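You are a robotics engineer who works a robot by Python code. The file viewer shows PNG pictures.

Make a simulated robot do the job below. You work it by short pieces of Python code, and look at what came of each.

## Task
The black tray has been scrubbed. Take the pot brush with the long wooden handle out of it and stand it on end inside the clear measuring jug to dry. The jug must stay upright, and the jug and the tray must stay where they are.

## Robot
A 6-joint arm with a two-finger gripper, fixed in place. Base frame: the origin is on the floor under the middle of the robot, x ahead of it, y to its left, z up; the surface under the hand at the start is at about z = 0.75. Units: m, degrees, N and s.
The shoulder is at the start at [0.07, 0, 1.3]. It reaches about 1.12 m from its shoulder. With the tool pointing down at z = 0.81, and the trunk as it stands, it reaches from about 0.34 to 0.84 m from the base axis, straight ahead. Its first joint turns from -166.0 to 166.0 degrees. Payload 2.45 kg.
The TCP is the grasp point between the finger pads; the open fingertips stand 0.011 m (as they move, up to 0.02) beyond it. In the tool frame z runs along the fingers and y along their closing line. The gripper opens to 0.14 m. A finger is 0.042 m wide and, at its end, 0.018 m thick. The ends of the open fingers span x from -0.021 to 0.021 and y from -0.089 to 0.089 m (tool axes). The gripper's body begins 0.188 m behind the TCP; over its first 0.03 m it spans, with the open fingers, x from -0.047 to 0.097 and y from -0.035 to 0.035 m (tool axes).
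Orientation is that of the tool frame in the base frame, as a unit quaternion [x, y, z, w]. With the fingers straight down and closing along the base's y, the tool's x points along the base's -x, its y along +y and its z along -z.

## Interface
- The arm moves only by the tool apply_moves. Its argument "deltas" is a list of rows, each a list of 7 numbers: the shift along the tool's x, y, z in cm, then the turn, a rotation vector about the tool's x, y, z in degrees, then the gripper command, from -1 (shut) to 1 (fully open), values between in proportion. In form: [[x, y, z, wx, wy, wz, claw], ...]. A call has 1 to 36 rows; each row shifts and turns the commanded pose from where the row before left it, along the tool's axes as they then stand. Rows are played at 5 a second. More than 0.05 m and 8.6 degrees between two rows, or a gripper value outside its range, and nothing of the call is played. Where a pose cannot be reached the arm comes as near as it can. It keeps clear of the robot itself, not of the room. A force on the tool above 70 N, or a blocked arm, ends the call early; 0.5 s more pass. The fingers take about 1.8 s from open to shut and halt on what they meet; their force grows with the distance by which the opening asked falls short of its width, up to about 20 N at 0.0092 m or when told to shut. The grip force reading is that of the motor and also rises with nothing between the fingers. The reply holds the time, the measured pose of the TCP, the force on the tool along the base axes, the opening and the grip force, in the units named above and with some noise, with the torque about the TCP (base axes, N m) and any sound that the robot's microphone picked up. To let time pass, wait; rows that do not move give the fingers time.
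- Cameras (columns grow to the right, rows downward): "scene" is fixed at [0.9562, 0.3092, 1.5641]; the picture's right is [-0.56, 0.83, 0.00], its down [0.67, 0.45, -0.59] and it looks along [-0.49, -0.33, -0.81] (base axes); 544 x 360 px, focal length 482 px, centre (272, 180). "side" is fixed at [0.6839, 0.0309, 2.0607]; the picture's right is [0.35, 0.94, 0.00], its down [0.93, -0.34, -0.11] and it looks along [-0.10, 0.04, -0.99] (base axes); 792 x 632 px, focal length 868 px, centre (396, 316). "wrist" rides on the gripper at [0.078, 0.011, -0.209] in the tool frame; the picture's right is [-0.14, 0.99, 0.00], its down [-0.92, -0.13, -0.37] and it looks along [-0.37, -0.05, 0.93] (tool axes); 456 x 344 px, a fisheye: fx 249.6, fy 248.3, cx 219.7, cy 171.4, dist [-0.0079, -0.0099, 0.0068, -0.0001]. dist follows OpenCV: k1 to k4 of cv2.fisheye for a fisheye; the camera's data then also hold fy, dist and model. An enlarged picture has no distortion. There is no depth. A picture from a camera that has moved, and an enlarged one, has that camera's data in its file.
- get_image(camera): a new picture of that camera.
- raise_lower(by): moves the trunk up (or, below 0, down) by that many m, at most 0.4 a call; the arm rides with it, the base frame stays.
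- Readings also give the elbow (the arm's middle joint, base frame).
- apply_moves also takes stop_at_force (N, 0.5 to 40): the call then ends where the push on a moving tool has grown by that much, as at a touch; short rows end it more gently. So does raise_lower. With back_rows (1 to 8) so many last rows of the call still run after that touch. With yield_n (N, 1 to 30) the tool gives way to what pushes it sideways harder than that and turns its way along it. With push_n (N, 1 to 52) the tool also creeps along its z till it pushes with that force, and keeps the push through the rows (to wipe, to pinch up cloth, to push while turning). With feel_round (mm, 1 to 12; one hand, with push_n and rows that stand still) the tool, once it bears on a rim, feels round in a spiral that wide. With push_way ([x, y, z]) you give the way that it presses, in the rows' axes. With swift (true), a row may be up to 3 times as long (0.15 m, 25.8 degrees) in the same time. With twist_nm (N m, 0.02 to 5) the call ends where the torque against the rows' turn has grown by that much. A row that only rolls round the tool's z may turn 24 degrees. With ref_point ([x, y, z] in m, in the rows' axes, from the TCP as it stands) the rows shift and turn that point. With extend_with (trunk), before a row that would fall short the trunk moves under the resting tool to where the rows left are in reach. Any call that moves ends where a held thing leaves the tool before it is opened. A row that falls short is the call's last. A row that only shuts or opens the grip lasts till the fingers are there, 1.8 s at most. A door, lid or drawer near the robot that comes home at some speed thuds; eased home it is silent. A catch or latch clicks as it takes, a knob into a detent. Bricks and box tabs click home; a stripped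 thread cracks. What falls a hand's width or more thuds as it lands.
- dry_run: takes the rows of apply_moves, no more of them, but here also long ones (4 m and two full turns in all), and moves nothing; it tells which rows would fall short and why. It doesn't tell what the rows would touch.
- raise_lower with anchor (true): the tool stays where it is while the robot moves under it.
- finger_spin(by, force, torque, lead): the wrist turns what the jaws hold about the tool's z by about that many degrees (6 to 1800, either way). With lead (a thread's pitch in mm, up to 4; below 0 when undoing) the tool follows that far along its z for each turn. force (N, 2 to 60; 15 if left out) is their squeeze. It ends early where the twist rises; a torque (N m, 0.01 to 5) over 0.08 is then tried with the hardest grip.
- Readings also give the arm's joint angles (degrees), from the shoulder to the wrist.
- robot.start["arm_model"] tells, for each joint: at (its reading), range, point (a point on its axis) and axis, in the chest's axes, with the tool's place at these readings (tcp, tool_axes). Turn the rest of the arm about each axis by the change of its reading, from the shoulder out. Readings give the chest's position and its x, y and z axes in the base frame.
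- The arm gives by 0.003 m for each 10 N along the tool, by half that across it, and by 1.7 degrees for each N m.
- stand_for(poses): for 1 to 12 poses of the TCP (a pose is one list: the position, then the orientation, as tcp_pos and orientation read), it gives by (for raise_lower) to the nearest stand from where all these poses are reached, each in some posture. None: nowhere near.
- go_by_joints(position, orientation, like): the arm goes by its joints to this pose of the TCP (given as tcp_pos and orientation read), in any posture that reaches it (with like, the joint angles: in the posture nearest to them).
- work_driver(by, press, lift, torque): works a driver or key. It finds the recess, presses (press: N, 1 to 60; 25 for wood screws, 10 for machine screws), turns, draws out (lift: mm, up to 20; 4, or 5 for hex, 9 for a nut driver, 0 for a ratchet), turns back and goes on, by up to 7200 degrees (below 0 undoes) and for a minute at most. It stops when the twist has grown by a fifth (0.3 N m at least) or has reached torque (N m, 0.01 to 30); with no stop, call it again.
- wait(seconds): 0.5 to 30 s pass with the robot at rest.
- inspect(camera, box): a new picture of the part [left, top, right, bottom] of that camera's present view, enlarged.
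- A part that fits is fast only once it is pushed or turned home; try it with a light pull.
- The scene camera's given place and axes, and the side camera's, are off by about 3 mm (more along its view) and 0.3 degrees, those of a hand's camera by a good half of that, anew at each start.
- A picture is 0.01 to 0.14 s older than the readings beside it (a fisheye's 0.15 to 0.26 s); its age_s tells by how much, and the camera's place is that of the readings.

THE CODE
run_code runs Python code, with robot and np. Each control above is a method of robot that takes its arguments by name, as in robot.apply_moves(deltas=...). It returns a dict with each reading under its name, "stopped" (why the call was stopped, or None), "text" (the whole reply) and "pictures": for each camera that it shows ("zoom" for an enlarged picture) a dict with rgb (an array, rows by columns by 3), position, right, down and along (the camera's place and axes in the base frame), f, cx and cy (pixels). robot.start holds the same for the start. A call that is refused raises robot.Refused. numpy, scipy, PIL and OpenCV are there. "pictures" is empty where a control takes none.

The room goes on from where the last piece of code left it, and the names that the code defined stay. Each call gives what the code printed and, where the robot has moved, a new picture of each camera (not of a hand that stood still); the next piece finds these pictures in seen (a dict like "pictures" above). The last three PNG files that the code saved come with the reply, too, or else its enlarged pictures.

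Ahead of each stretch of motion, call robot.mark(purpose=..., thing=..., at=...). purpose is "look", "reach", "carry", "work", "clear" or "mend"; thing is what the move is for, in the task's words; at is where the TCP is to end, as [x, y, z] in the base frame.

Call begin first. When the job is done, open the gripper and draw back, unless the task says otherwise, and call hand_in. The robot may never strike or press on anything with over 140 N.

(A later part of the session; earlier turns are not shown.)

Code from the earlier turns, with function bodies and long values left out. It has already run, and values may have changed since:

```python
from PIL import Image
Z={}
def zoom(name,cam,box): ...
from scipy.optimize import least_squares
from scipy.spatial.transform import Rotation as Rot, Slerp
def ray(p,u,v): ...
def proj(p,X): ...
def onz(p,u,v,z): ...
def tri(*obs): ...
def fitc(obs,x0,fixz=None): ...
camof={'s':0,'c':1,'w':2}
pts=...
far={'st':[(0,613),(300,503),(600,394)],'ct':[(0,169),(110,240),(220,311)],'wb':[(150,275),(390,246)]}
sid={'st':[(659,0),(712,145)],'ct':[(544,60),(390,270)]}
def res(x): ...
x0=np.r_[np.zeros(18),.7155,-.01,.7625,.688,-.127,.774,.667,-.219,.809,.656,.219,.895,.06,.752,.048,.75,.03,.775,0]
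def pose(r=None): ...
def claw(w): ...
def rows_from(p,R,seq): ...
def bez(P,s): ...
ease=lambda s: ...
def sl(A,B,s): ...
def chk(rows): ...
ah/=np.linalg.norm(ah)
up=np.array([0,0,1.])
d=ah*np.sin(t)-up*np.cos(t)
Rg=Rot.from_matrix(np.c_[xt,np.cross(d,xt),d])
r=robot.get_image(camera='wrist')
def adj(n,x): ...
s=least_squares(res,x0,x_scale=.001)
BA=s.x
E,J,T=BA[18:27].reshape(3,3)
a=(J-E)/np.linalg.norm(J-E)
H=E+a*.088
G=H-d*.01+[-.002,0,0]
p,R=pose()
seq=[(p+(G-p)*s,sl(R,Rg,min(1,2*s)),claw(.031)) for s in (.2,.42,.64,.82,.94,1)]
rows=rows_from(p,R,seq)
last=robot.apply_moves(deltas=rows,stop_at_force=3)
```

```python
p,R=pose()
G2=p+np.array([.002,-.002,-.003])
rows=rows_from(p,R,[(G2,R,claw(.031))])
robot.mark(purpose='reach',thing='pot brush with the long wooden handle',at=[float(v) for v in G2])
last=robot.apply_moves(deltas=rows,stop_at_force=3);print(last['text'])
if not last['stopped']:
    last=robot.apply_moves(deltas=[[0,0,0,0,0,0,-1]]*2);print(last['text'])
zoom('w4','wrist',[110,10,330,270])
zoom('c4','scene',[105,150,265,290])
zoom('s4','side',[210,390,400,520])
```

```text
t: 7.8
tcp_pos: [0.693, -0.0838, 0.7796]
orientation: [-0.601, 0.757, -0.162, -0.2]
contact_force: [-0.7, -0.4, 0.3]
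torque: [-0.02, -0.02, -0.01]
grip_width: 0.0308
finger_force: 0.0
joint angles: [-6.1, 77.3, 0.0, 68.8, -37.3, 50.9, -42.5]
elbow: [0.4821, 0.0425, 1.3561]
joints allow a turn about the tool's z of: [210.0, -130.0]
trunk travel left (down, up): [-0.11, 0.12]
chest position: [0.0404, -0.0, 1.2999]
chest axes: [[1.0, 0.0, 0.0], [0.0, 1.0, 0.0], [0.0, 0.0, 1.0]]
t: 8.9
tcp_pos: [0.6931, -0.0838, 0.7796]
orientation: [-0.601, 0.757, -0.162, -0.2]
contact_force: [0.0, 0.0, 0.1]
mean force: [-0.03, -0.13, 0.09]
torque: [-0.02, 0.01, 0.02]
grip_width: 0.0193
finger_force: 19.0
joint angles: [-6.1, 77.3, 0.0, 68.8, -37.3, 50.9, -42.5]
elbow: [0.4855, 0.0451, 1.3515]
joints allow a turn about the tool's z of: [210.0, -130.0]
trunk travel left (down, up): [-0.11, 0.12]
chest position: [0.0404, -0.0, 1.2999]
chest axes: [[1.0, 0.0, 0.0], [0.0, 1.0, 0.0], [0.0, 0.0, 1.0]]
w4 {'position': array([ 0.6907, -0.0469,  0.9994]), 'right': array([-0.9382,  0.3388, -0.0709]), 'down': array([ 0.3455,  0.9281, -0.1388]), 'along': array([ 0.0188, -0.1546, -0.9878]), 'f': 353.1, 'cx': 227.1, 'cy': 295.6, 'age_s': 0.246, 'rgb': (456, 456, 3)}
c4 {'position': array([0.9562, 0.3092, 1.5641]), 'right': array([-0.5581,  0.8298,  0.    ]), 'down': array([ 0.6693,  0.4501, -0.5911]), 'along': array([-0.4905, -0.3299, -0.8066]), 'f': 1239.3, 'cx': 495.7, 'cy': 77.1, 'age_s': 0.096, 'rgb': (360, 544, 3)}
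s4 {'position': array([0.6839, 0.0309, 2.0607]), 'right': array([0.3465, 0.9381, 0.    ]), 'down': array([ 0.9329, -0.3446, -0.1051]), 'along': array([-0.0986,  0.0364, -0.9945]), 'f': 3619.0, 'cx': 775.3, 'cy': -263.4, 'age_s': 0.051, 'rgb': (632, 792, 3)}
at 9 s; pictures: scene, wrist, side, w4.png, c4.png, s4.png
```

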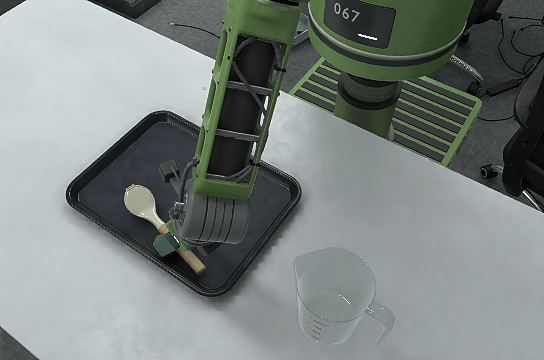

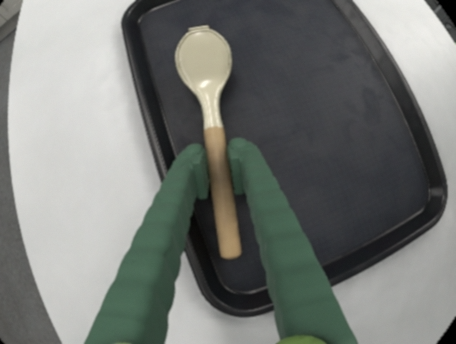

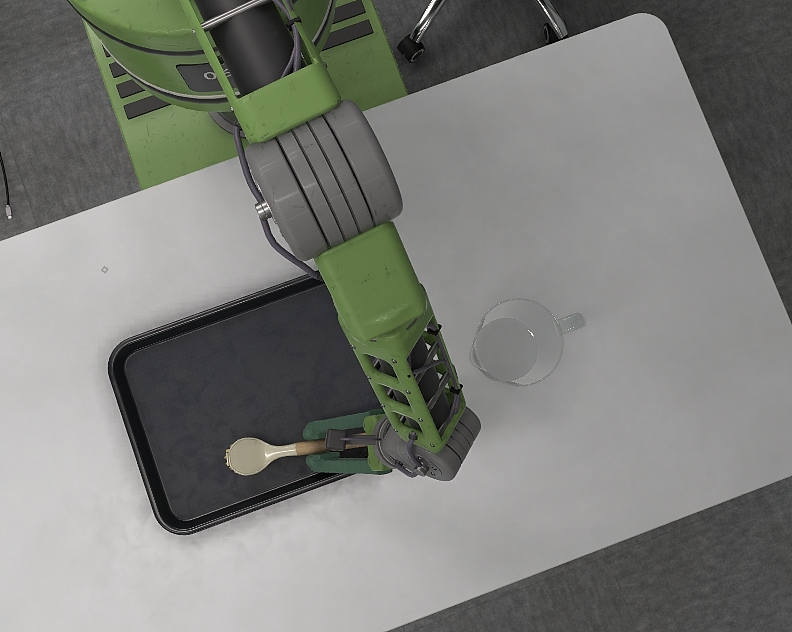

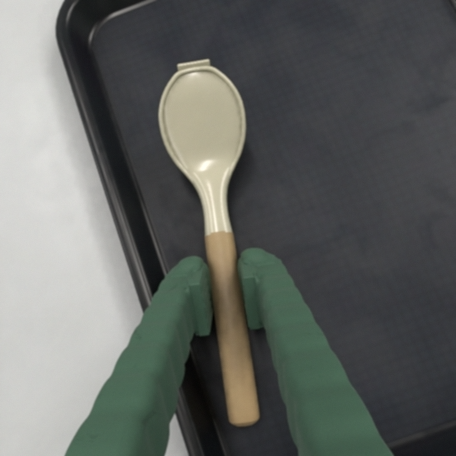

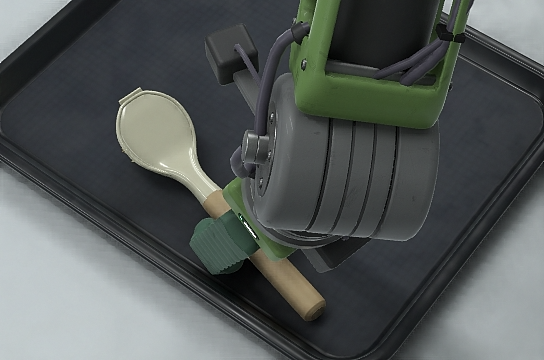

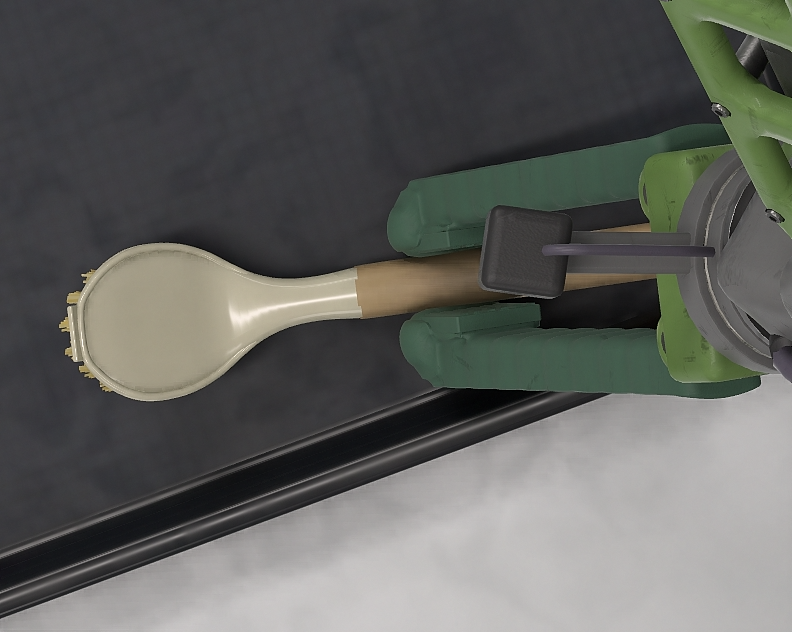

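```python
p,R=pose();pg,Rgr=p,R
sh=np.array([-.0017,0,0])
lat=np.cross(up,ah)
def cloud():
    P=[E+sh+a*s for s in np.linspace(0,.155,12)]
    n0=E+sh+a*.155;c=(n0+T+sh)/2;u=(T+sh-n0)/2
    nb=np.cross(lat,u/np.linalg.norm(u));nb*=-np.sign(nb[2])
    for th in np.linspace(0,2*np.pi,12,endpoint=False):
        q=c+u*np.cos(th)+lat*.028*np.sin(th);P+=[q,c+(q-c)*.9+nb*.03]
    return np.array(P)
C=R.inv().apply(cloud()-p)
Et,Jt,Tt=[R.inv().apply(X+sh-p) for X in(E,J,T)]
print(Et,Jt,Tt)
JC=BA[27:29].copy()
Rp=R*Rot.from_rotvec([0,-np.radians(83),0])
ax=Rp.apply(Et-Jt);ax/=np.linalg.norm(ax);print('handle axis',ax,np.degrees(np.arccos(ax[2])))
W=Rp.apply(C);foot=W[np.argmin(W[:,2])];print('foot',foot,'tip',Rp.apply(Tt))
PL=np.r_[JC,.755]+ah*.004-foot
PP=np.r_[PL[:2],PL[2]+.17]
print(PL,PP)
N=22
seq=[]
for i in range(1,N+1):
    s=ease(i/N)
    q=bez([p,p+[0,0,.22],PP+[0.005,-.09,.075],PP],s);S=sl(R,Rp,ease((i-3)/(N-4)))
    seq.append((q,S,-1))
    W=S.apply(C)+q;rr=np.linalg.norm(W[:,:2]-JC,axis=1)
    print(q,'low',W[:,2].min().round(3),'jug',np.hypot(np.maximum(rr-.068,0),np.maximum(W[:,2]-.9,0)).min().round(3))
rows=rows_from(p,R,seq);chk(rows)
print(robot.dry_run(deltas=rows)['text'])
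```

```text
[-0.0768  0.     -0.0312] [ 0.0315 -0.0002  0.0198] [0.1304 0.     0.0358]
handle axis [0.0394 0.1974 0.9795] 11.611565182422517
foot [-0.0047 -0.0228 -0.1408] tip [-0.0106 -0.0484 -0.1259]
[0.6586 0.2428 0.8958] [0.6586 0.2428 1.0658]
[ 0.6931 -0.0838  0.7836] low 0.76 jug 0.167
[ 0.6931 -0.0834  0.7948] low 0.772 jug 0.166
[ 0.6929 -0.082   0.8124] low 0.789 jug 0.165
[ 0.6925 -0.0787  0.8352] low 0.811 jug 0.161
[ 0.6917 -0.0724  0.862 ] low 0.834 jug 0.155
[ 0.6905 -0.0625  0.8914] low 0.859 jug 0.145
[ 0.6888 -0.0484  0.9221] low 0.883 jug 0.133
[ 0.6866 -0.0301  0.9529] low 0.906 jug 0.13
[ 0.6839 -0.0078  0.9824] low 0.928 jug 0.138
[0.6809 0.0178 1.0095] low 0.947 jug 0.155
[0.6777 0.0458 1.0333] low 0.957 jug 0.168
[0.6744 0.075  1.053 ] low 0.963 jug 0.152
[0.6712 0.1043 1.0682] low 0.966 jug 0.126
[0.6683 0.1324 1.0786] low 0.965 jug 0.106
[0.6657 0.1583 1.0844] low 0.962 jug 0.088
[0.6635 0.1812 1.0861] low 0.957 jug 0.066
[0.6617 0.2006 1.0845] low 0.95 jug 0.05
[0.6604 0.2162 1.0806] low 0.943 jug 0.043
[0.6595 0.2281 1.0755] low 0.936 jug 0.036
[0.659  0.2363 1.0707] low 0.93 jug 0.03
[0.6587 0.2412 1.0671] low 0.926 jug 0.026
[0.6586 0.2428 1.0658] low 0.925 jug 0.025
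22 max step 3.7427701329856173 6.8882030178326525
every row is in reach
at 9 s; pictures: scene, wrist, side
```

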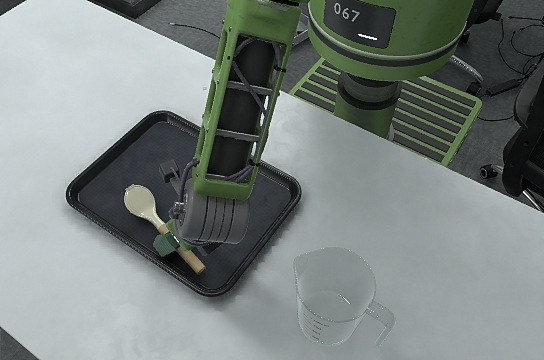

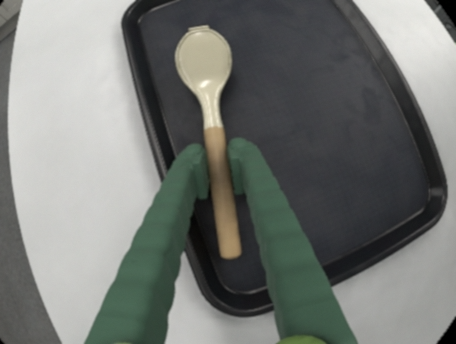

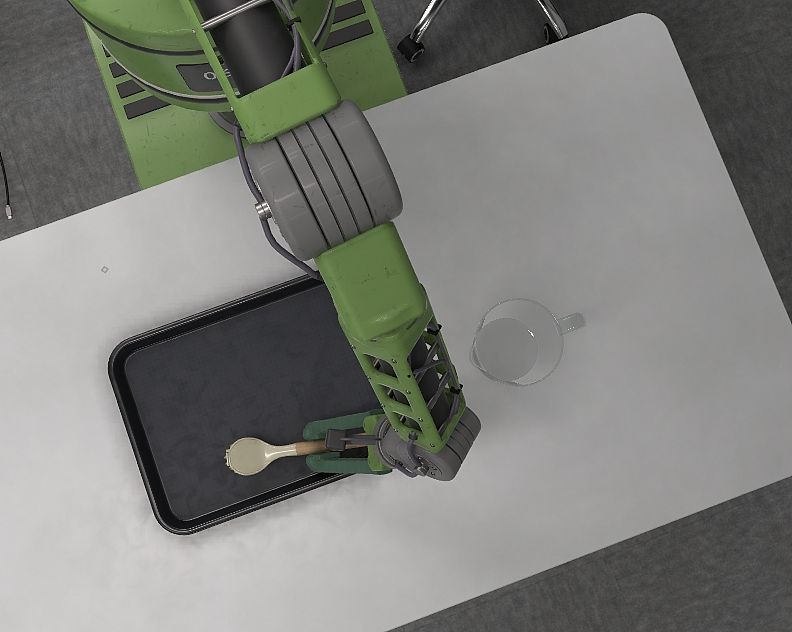

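```python
robot.mark(purpose='carry',thing='pot brush with the long wooden handle',at=[float(v) for v in PL])
last=robot.apply_moves(deltas=rows);print(last['text'])
zoom('w5','wrist',[110,0,330,270])
zoom('c5','scene',[250,140,460,360])
zoom('s5','side',[455,280,605,400])
```

```text
t: 13.8
tcp_pos: [0.6607, 0.2409, 1.0641]
orientation: [-0.557, 0.7, 0.277, 0.35]
contact_force: [-0.6, -0.6, -0.9]
torque: [0.01, -0.03, 0.0]
grip_width: 0.0193
finger_force: 20.3
joint angles: [0.9, 43.3, 0.0, 108.5, 80.2, 52.5, -144.4]
elbow: [0.3829, -0.0046, 1.5747]
joints allow a turn about the tool's z of: [310.0, -20.0]
trunk travel left (down, up): [-0.11, 0.12]
chest position: [0.0404, -0.0001, 1.2999]
chest axes: [[1.0, 0.0, 0.0], [0.0, 1.0, 0.0001], [0.0, -0.0001, 1.0]]
w5 {'position': array([0.6006, 0.0351, 1.1273]), 'right': array([-0.9463,  0.3041,  0.109 ]), 'down': array([0.1817, 0.222 , 0.958 ]), 'along': array([ 0.2672,  0.9263, -0.2653]), 'f': 333.4, 'cx': 227.2, 'cy': 304.6, 'age_s': 0.253, 'rgb': (456, 456, 3)}
c5 {'position': array([0.9562, 0.3092, 1.5641]), 'right': array([-0.5581,  0.8298,  0.    ]), 'down': array([ 0.6693,  0.4501, -0.5911]), 'along': array([-0.4905, -0.3299, -0.8066]), 'f': 788.7, 'cx': 136.2, 'cy': 65.5, 'age_s': 0.036, 'rgb': (360, 544, 3)}
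s5 {'position': array([0.6839, 0.0309, 2.0607]), 'right': array([0.3465, 0.9381, 0.    ]), 'down': array([ 0.9329, -0.3446, -0.1051]), 'along': array([-0.0986,  0.0364, -0.9945]), 'f': 4572.5, 'cx': -309.7, 'cy': 189.6, 'age_s': 0.058, 'rgb': (632, 792, 3)}
at 14 s; pictures: scene, wrist, side, w5.png, c5.png, s5.png
```

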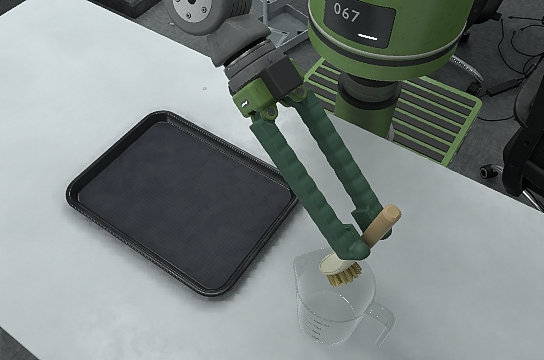

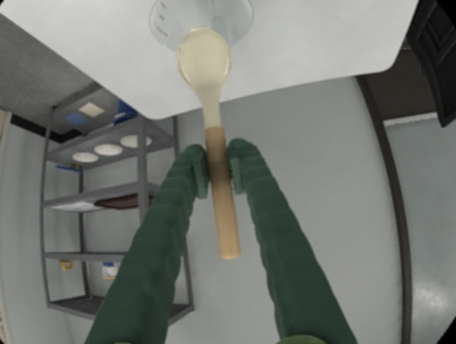

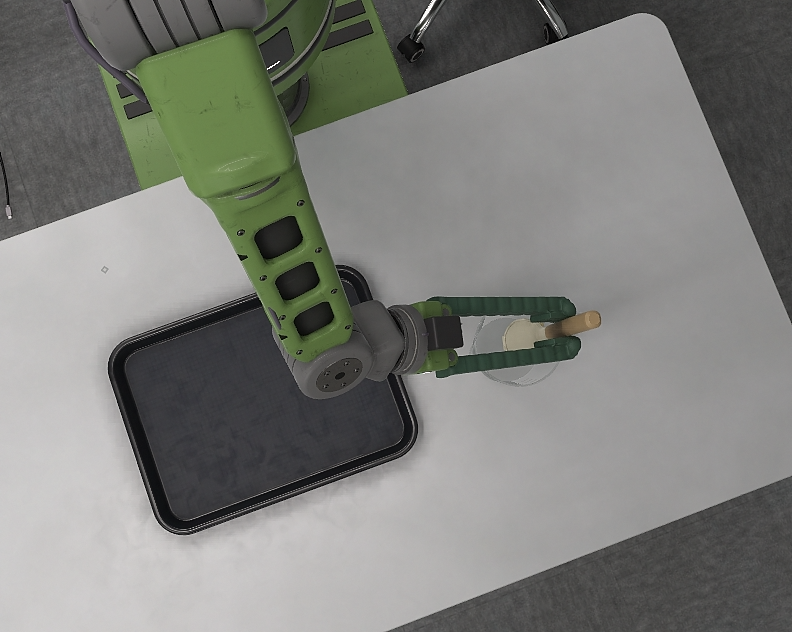

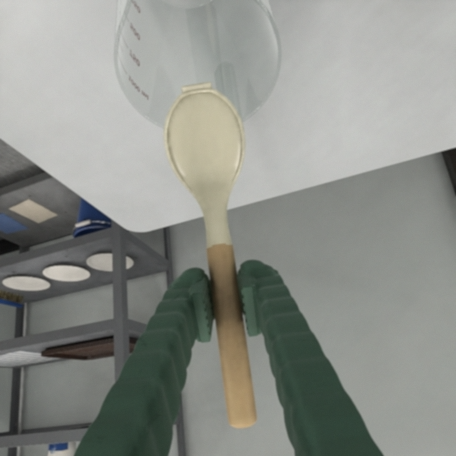

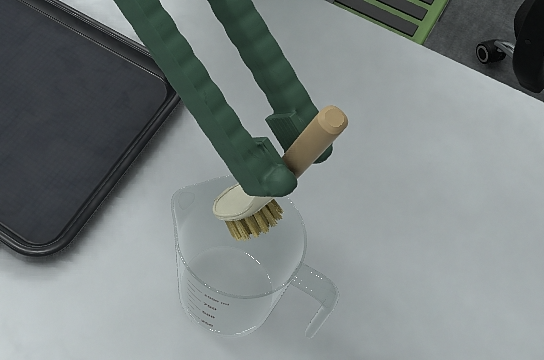

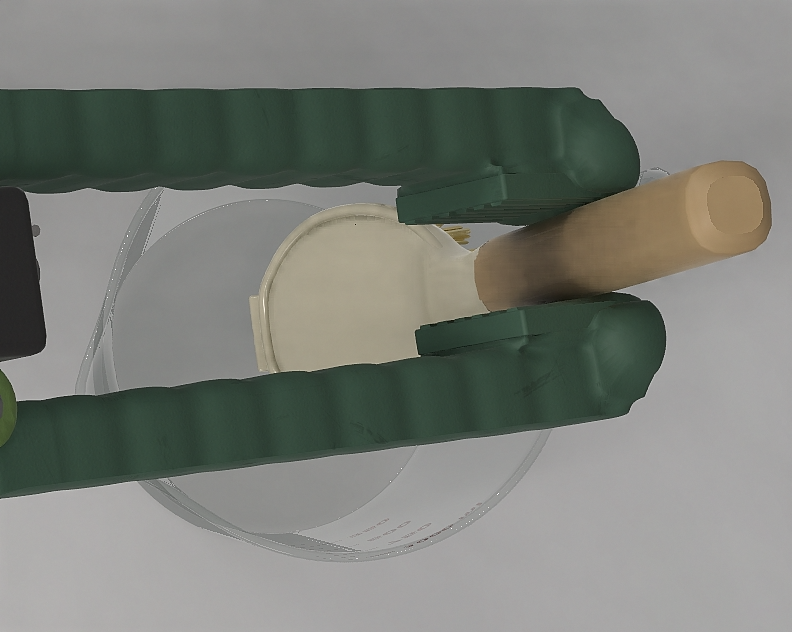

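```python
from PIL import ImageDraw
def tri2(*o):
    A=np.zeros((3,3));b=np.zeros(3);rs=[]
    for n,u,v in o:
        oo,dd=ray(adj(n,BA),u,v);M=np.eye(3)-np.outer(dd,dd);A+=M;b+=M@oo;rs.append((oo,dd))
    X=np.linalg.solve(A,b);return X,np.array([np.linalg.norm(np.cross(X-o,d)) for o,d in rs])
p,R=pose()
print('tip',tri2(('s5',256,334),('w5',197,86)),p+R.apply(Tt))
print('end',tri2(('s5',736,205),('w5',243,427),('c5',335,118)),p+R.apply(Et))
z=zoom('c6','scene',[300,230,390,300])
im=Image.fromarray(z['rgb']).resize((1088,720));dr=ImageDraw.Draw(im)
W=R.apply(C)+p
for i,(u,v) in enumerate(proj(adj('c6',BA),W)*2):dr.ellipse([u-3,v-3,u+3,v+3],fill='red' if i==np.argmin(W[:,2]) else 'blue')
im.save('ov.png')
```

```text
tip (array([0.6507, 0.1979, 0.9342]), array([0.0006, 0.0006])) [0.6497 0.1923 0.9384]
end (array([0.666 , 0.2674, 1.1474]), array([0.0007, 0.0004, 0.0008])) [0.6653 0.2616 1.1442]
c6 {'position': array([0.9562, 0.3092, 1.5641]), 'right': array([-0.5581,  0.8298,  0.    ]), 'down': array([ 0.6693,  0.4501, -0.5911]), 'along': array([-0.4905, -0.3299, -0.8066]), 'f': 2478.6, 'cx': -103.4, 'cy': -257.1, 'age_s': 0.036, 'rgb': (360, 544, 3)}
at 14 s; pictures: c6.png, ov.png
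```

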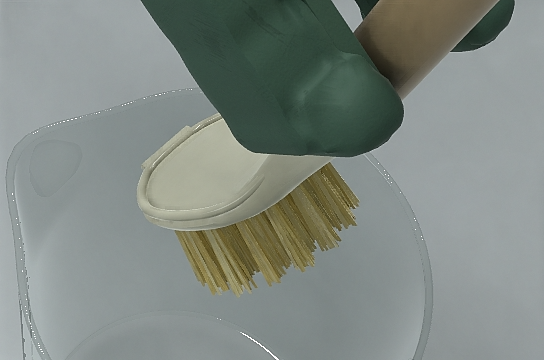

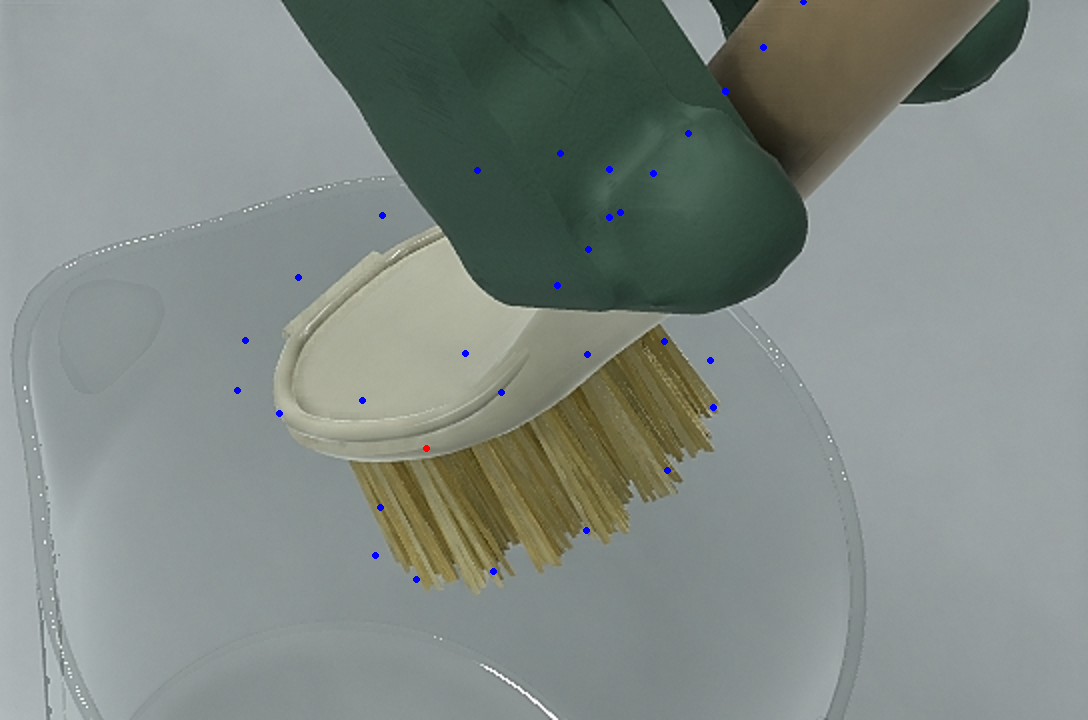

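```python
p,R=pose()
Rq=R*Rot.from_rotvec([0,-np.radians(1.5),0])
Q=np.array([.658,.2378,.908])
N=9
seq=[(p+(Q-p)*ease(i/N),sl(R,Rq,ease(i/N)),-1) for i in range(1,N+1)]
rows=rows_from(p,R,seq);chk(rows)
robot.mark(purpose='carry',thing='pot brush with the long wooden handle',at=[.658,.2378,.895])
last=robot.apply_moves(deltas=rows);print(last['text'])
p,R=pose()
if not last['stopped'] and np.linalg.norm(last['contact_force'])<3:
    Q2=np.array([.658,.2378,.887]);N=14
    seq=[(np.r_[p[:2]+(Q2-p)[:2]*min(1,i/4),p[2]+(Q2-p)[2]*i/N],R,-1) for i in range(1,N+1)]
    last=robot.apply_moves(deltas=rows_from(p,R,seq),stop_at_force=1.5);print(last['text'])
zoom('w7','wrist',[110,0,330,270])
zoom('c7','scene',[275,220,415,360])
zoom('s7','side',[455,280,605,400])
```

```text
9 max step 2.591858550435148 0.24897119341563242
t: 16.0
tcp_pos: [0.6564, 0.2404, 0.9075]
orientation: [-0.553, 0.696, 0.285, 0.359]
contact_force: [0.5, 0.6, -0.9]
torque: [0.02, 0.0, 0.01]
grip_width: 0.0193
finger_force: 19.4
joint angles: [1.5, 62.9, 0.0, 101.9, 90.5, 53.0, -161.4]
elbow: [0.4602, -0.0111, 1.4529]
joints allow a turn about the tool's z of: [330.0, -10.0]
trunk travel left (down, up): [-0.11, 0.12]
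chest position: [0.0407, -0.0, 1.2999]
chest axes: [[1.0, 0.0, -0.0002], [0.0, 1.0, 0.0], [0.0002, 0.0, 1.0]]
t: 18.8
tcp_pos: [0.6584, 0.2365, 0.896]
orientation: [-0.553, 0.696, 0.285, 0.359]
contact_force: [-0.5, -0.5, 0.2]
torque: [0.02, -0.02, 0.01]
grip_width: 0.0193
finger_force: 19.9
joint angles: [1.9, 64.6, 0.0, 100.7, 90.4, 53.0, -161.8]
elbow: [0.4641, -0.0156, 1.4432]
joints allow a turn about the tool's z of: [330.0, -10.0]
trunk travel left (down, up): [-0.11, 0.12]
chest position: [0.0404, -0.0, 1.2999]
chest axes: [[1.0, 0.0, 0.0], [0.0, 1.0, 0.0], [0.0, 0.0, 1.0]]
stopped in row 12: the force on the tool changed by as much as was asked; the commanded pose now lies on the row's line, as far along as the tool got
w7 {'position': array([0.5996, 0.0298, 0.9539]), 'right': array([-0.9467,  0.3023,  0.1111]), 'down': array([0.1767, 0.1992, 0.9639]), 'along': array([ 0.2692,  0.9322, -0.242 ]), 'f': 333.4, 'cx': 227.2, 'cy': 304.6, 'age_s': 0.252, 'rgb': (456, 456, 3)}
c7 {'position': array([0.9562, 0.3092, 1.5641]), 'right': array([-0.5581,  0.8298,  0.    ]), 'down': array([ 0.6693,  0.4501, -0.5911]), 'along': array([-0.4905, -0.3299, -0.8066]), 'f': 1239.3, 'cx': 84.3, 'cy': -102.9, 'age_s': 0.035, 'rgb': (360, 544, 3)}
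s7 {'position': array([0.6839, 0.0309, 2.0607]), 'right': array([0.3465, 0.9381, 0.    ]), 'down': array([ 0.9329, -0.3446, -0.1051]), 'along': array([-0.0986,  0.0364, -0.9945]), 'f': 4572.5, 'cx': -309.7, 'cy': 189.6, 'age_s': 0.057, 'rgb': (632, 792, 3)}
at 19 s; pictures: scene, wrist, side, w7.png, c7.png, s7.png
```

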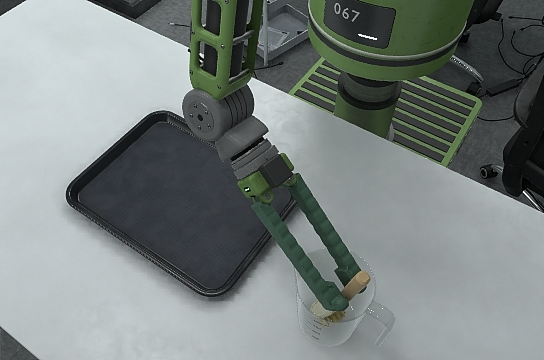

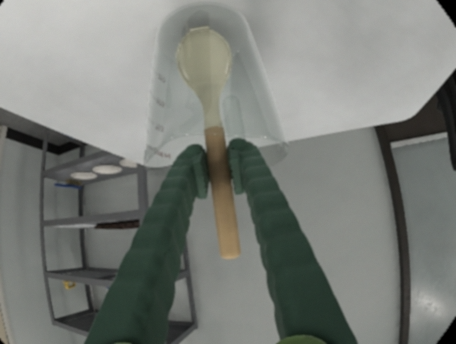

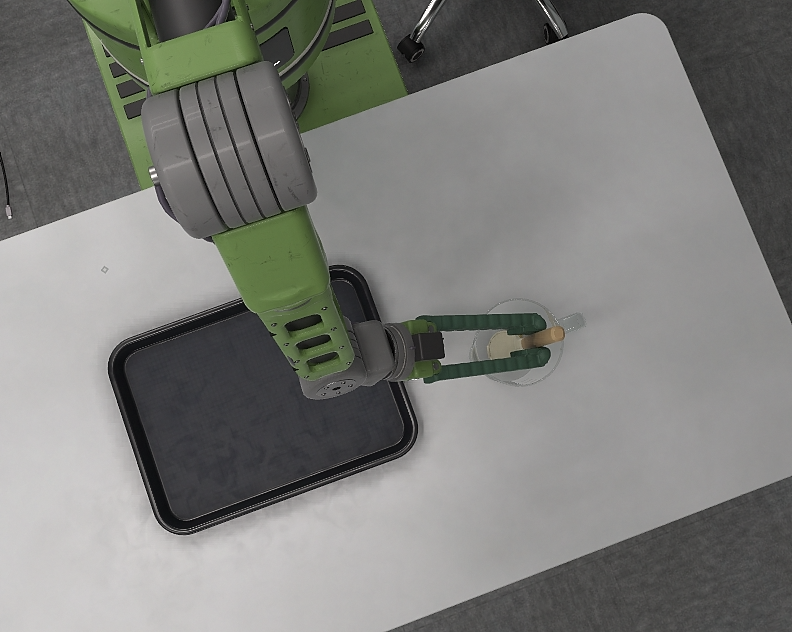

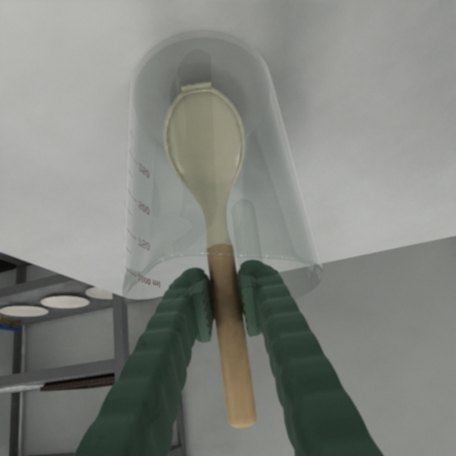

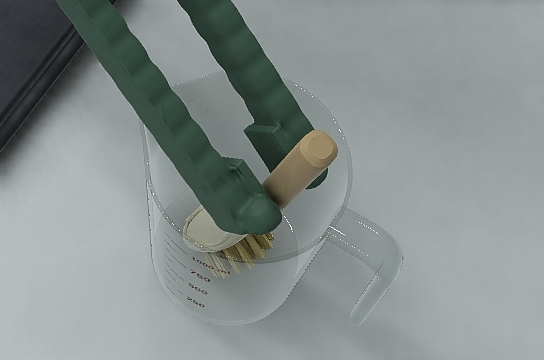

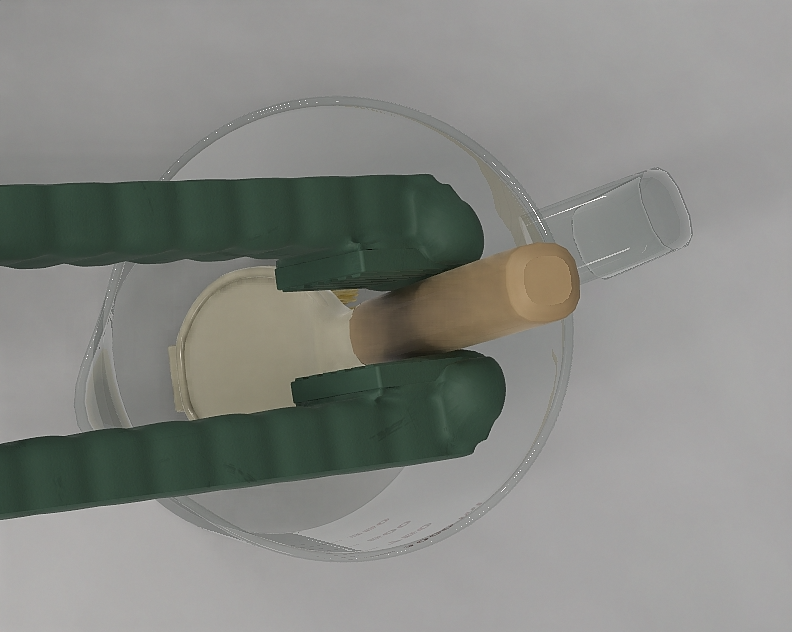

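```python
p,R=pose()
OUT=p-R.apply([0,0,1])*.14+np.array([0,0,.07])
robot.mark(purpose='clear',thing='pot brush with the long wooden handle',at=[float(v) for v in OUT])
last=robot.apply_moves(deltas=[[0,0,0,0,0,0,claw(.030)]]*2);print(last['text'])
zoom('w8','wrist',[110,0,330,270])
zoom('c8','scene',[275,220,415,360])
zoom('s8','side',[455,280,605,400])
```

```text
t: 19.8
tcp_pos: [0.6584, 0.2365, 0.8961]
orientation: [-0.553, 0.696, 0.285, 0.359]
contact_force: [0.5, 0.5, 0.2]
mean force: [-0.06, -0.15, 0.27]
torque: [0.0, 0.0, -0.01]
grip_width: 0.0301
finger_force: 0.1
joint angles: [1.9, 64.6, 0.0, 100.7, 90.4, 53.0, -161.8]
elbow: [0.4641, -0.0156, 1.4432]
joints allow a turn about the tool's z of: [330.0, -10.0]
trunk travel left (down, up): [-0.11, 0.12]
chest position: [0.0404, -0.0, 1.2999]
chest axes: [[1.0, 0.0, 0.0], [0.0, 1.0, 0.0], [0.0, 0.0, 1.0]]
w8 {'position': array([0.5995, 0.0298, 0.954 ]), 'right': array([-0.9468,  0.3021,  0.111 ]), 'down': array([0.1766, 0.1992, 0.9639]), 'along': array([ 0.2691,  0.9323, -0.2419]), 'f': 333.4, 'cx': 227.2, 'cy': 304.6, 'age_s': 0.249, 'rgb': (456, 456, 3)}
c8 {'position': array([0.9562, 0.3092, 1.5641]), 'right': array([-0.5581,  0.8298,  0.    ]), 'down': array([ 0.6693,  0.4501, -0.5911]), 'along': array([-0.4905, -0.3299, -0.8066]), 'f': 1239.3, 'cx': 84.3, 'cy': -102.9, 'age_s': 0.099, 'rgb': (360, 544, 3)}
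s8 {'position': array([0.6839, 0.0309, 2.0607]), 'right': array([0.3465, 0.9381, 0.    ]), 'down': array([ 0.9329, -0.3446, -0.1051]), 'along': array([-0.0986,  0.0364, -0.9945]), 'f': 4572.5, 'cx': -309.7, 'cy': 189.6, 'age_s': 0.054, 'rgb': (632, 792, 3)}
at 20 s; pictures: scene, wrist, side, w8.png, c8.png, s8.png
```

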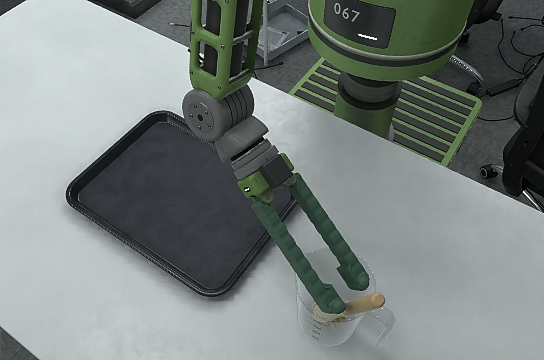

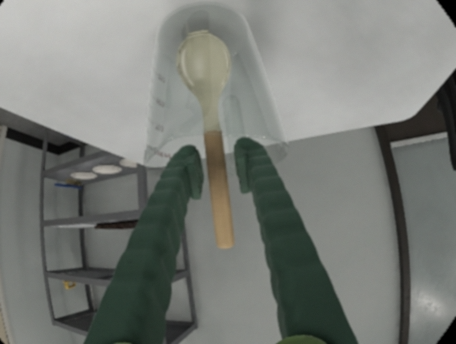

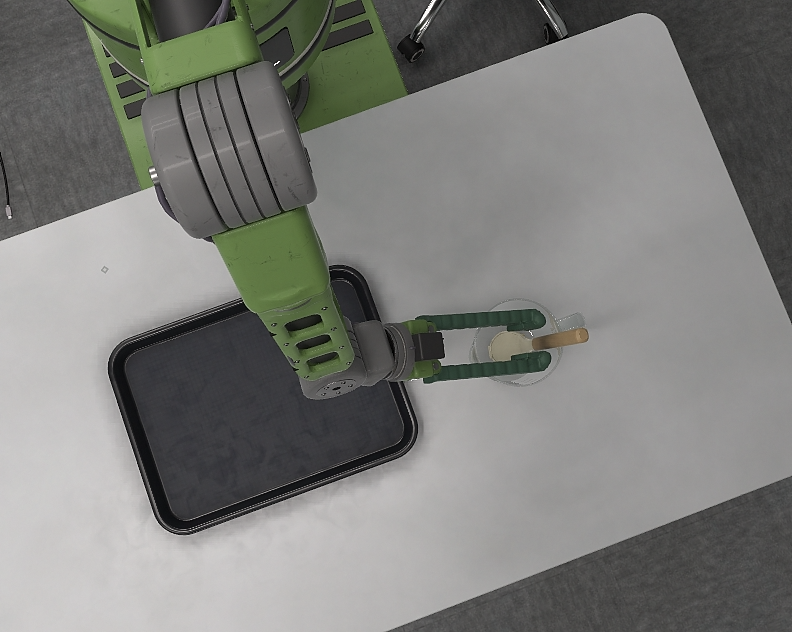

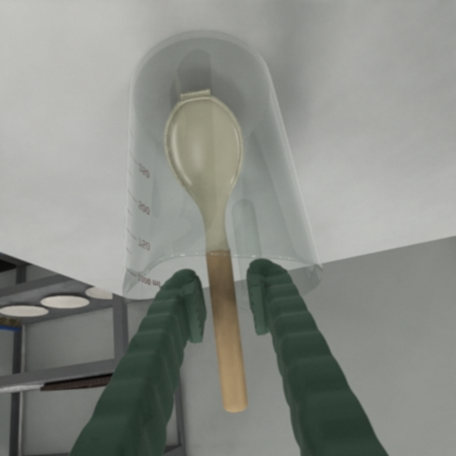

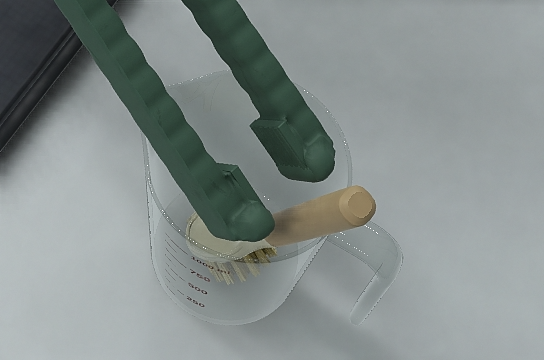

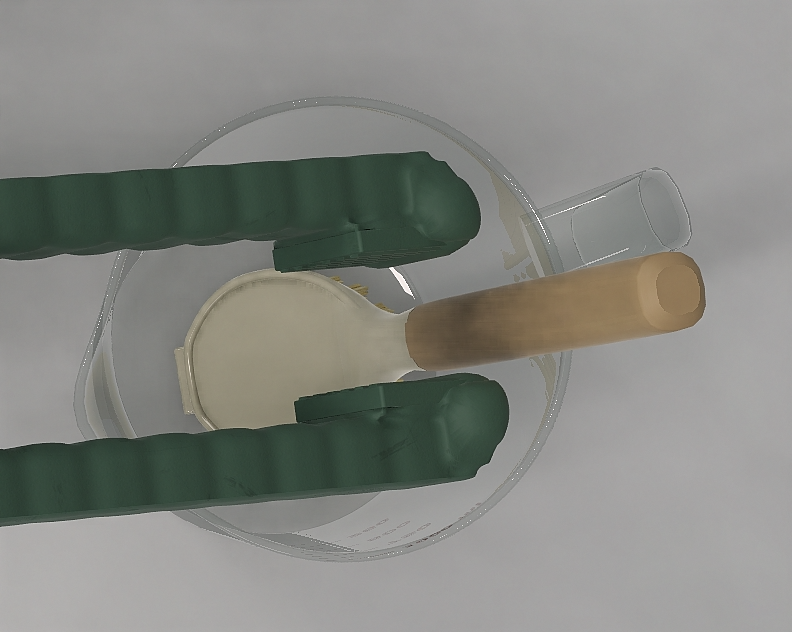

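```python
p,R=pose();N=11
seq=[]
for i in range(1,N+1):
    q=p+(OUT-p)*ease(i/N)
    seq.append((q,R,claw(.030) if i<=4 else claw(.03+.11*(i-4)/7)))
rows=rows_from(p,R,seq);chk(rows)
last=robot.apply_moves(deltas=rows);print(last['text'])
zoom('w9','wrist',[130,20,310,200])
zoom('c9','scene',[275,220,415,360])
zoom('s9','side',[455,280,605,400])
```

```text
11 max step 2.5743189661204977 0.0
t: 22.6
tcp_pos: [0.6316, 0.124, 1.0456]
orientation: [-0.552, 0.696, 0.286, 0.36]
contact_force: [-0.3, 0.3, 0.2]
torque: [0.0, 0.0, 0.01]
grip_width: 0.1397
finger_force: 0.0
joint angles: [14.4, 45.3, 0.0, 110.3, 72.5, 58.8, -151.0]
elbow: [0.383, -0.0823, 1.5647]
joints allow a turn about the tool's z of: [320.0, -20.0]
trunk travel left (down, up): [-0.11, 0.12]
chest position: [0.0406, -0.0, 1.2999]
chest axes: [[1.0, 0.0, -0.0002], [0.0, 1.0, 0.0], [0.0002, 0.0, 1.0]]
w9 {'position': array([ 0.5729, -0.0819,  1.1025]), 'right': array([-0.9471,  0.3   ,  0.1146]), 'down': array([0.1785, 0.1953, 0.9644]), 'along': array([ 0.2669,  0.9338, -0.2386]), 'f': 518.3, 'cx': 226.9, 'cy': 389.1, 'age_s': 0.245, 'rgb': (456, 456, 3)}
c9 {'position': array([0.9562, 0.3092, 1.5641]), 'right': array([-0.5581,  0.8298,  0.    ]), 'down': array([ 0.6693,  0.4501, -0.5911]), 'along': array([-0.4905, -0.3299, -0.8066]), 'f': 1239.3, 'cx': 84.3, 'cy': -102.9, 'age_s': 0.061, 'rgb': (360, 544, 3)}
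s9 {'position': array([0.6839, 0.0309, 2.0607]), 'right': array([0.3465, 0.9381, 0.    ]), 'down': array([ 0.9329, -0.3446, -0.1051]), 'along': array([-0.0986,  0.0364, -0.9945]), 'f': 4572.5, 'cx': -309.7, 'cy': 189.6, 'age_s': 0.083, 'rgb': (632, 792, 3)}
at 23 s; pictures: scene, wrist, side, w9.png, c9.png, s9.png
```

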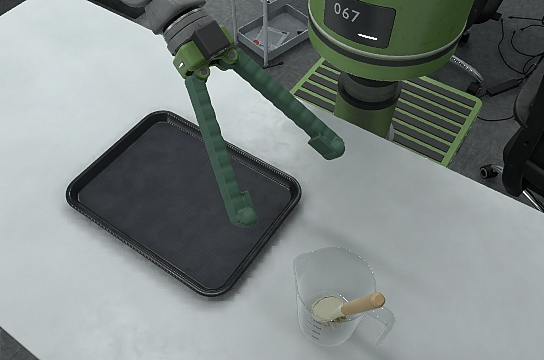

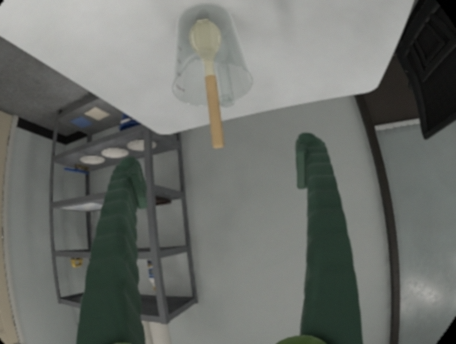

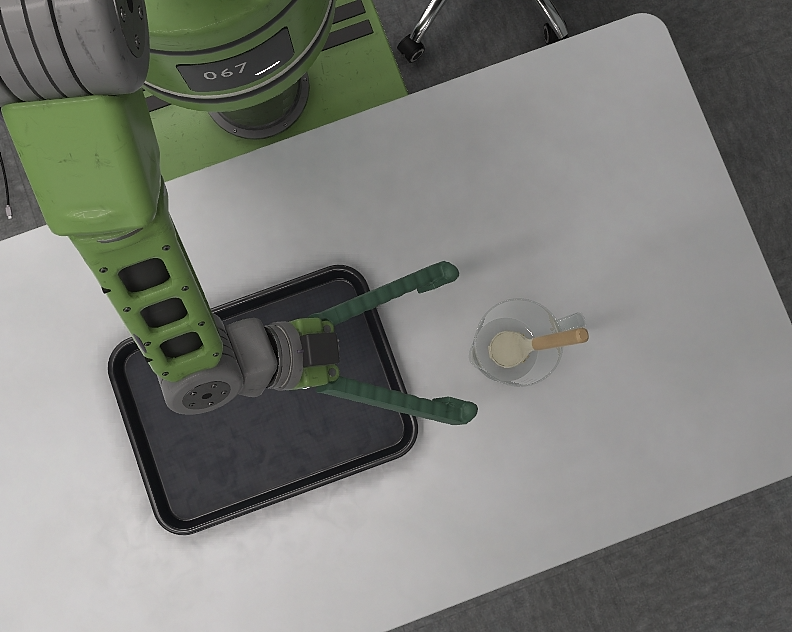

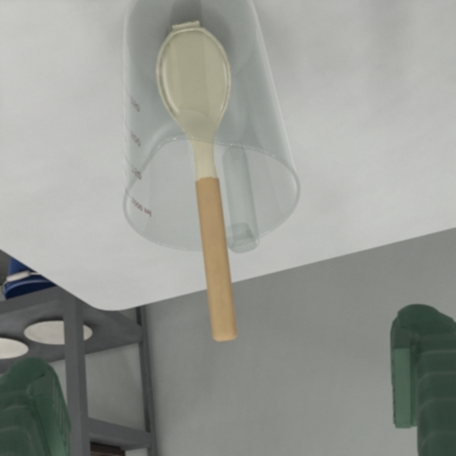

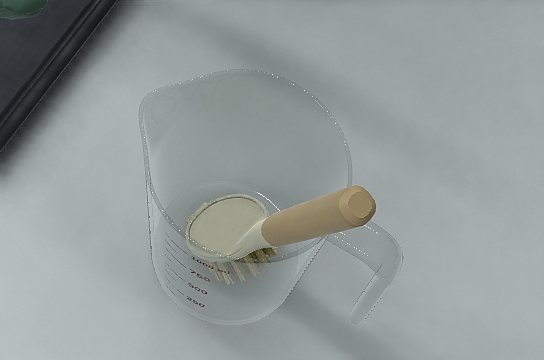

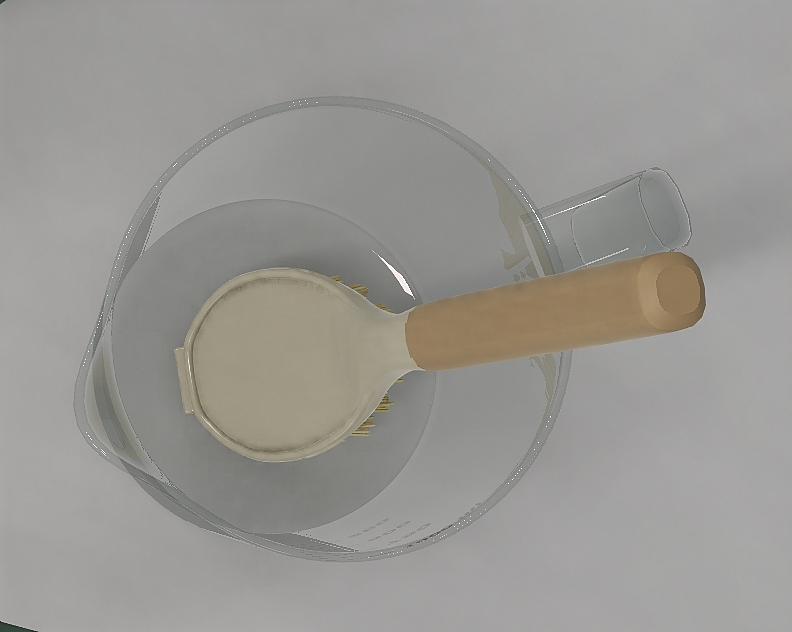

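```python
e,_=tri2(('s9',678,292),('c9',360,204),('w9',225,340));j,_=tri2(('s9',425,338),('c9',272,231),('w9',207,180));tt,_=tri2(('s9',180,381),('w9',186,24))
print(e,j,tt,[np.degrees(np.arccos((e-x)[2]/np.linalg.norm(e-x))) for x in (j,tt)])
```

```text
[0.6762 0.2916 0.9685] [0.6648 0.2518 0.8531] [0.6507 0.1971 0.7698] [np.float64(19.768826876461358), np.float64(26.225543969371955)]
at 23 s; pictures: none, as the robot has not moved
```

Request:
hand_in()

```text
Handed in.
```

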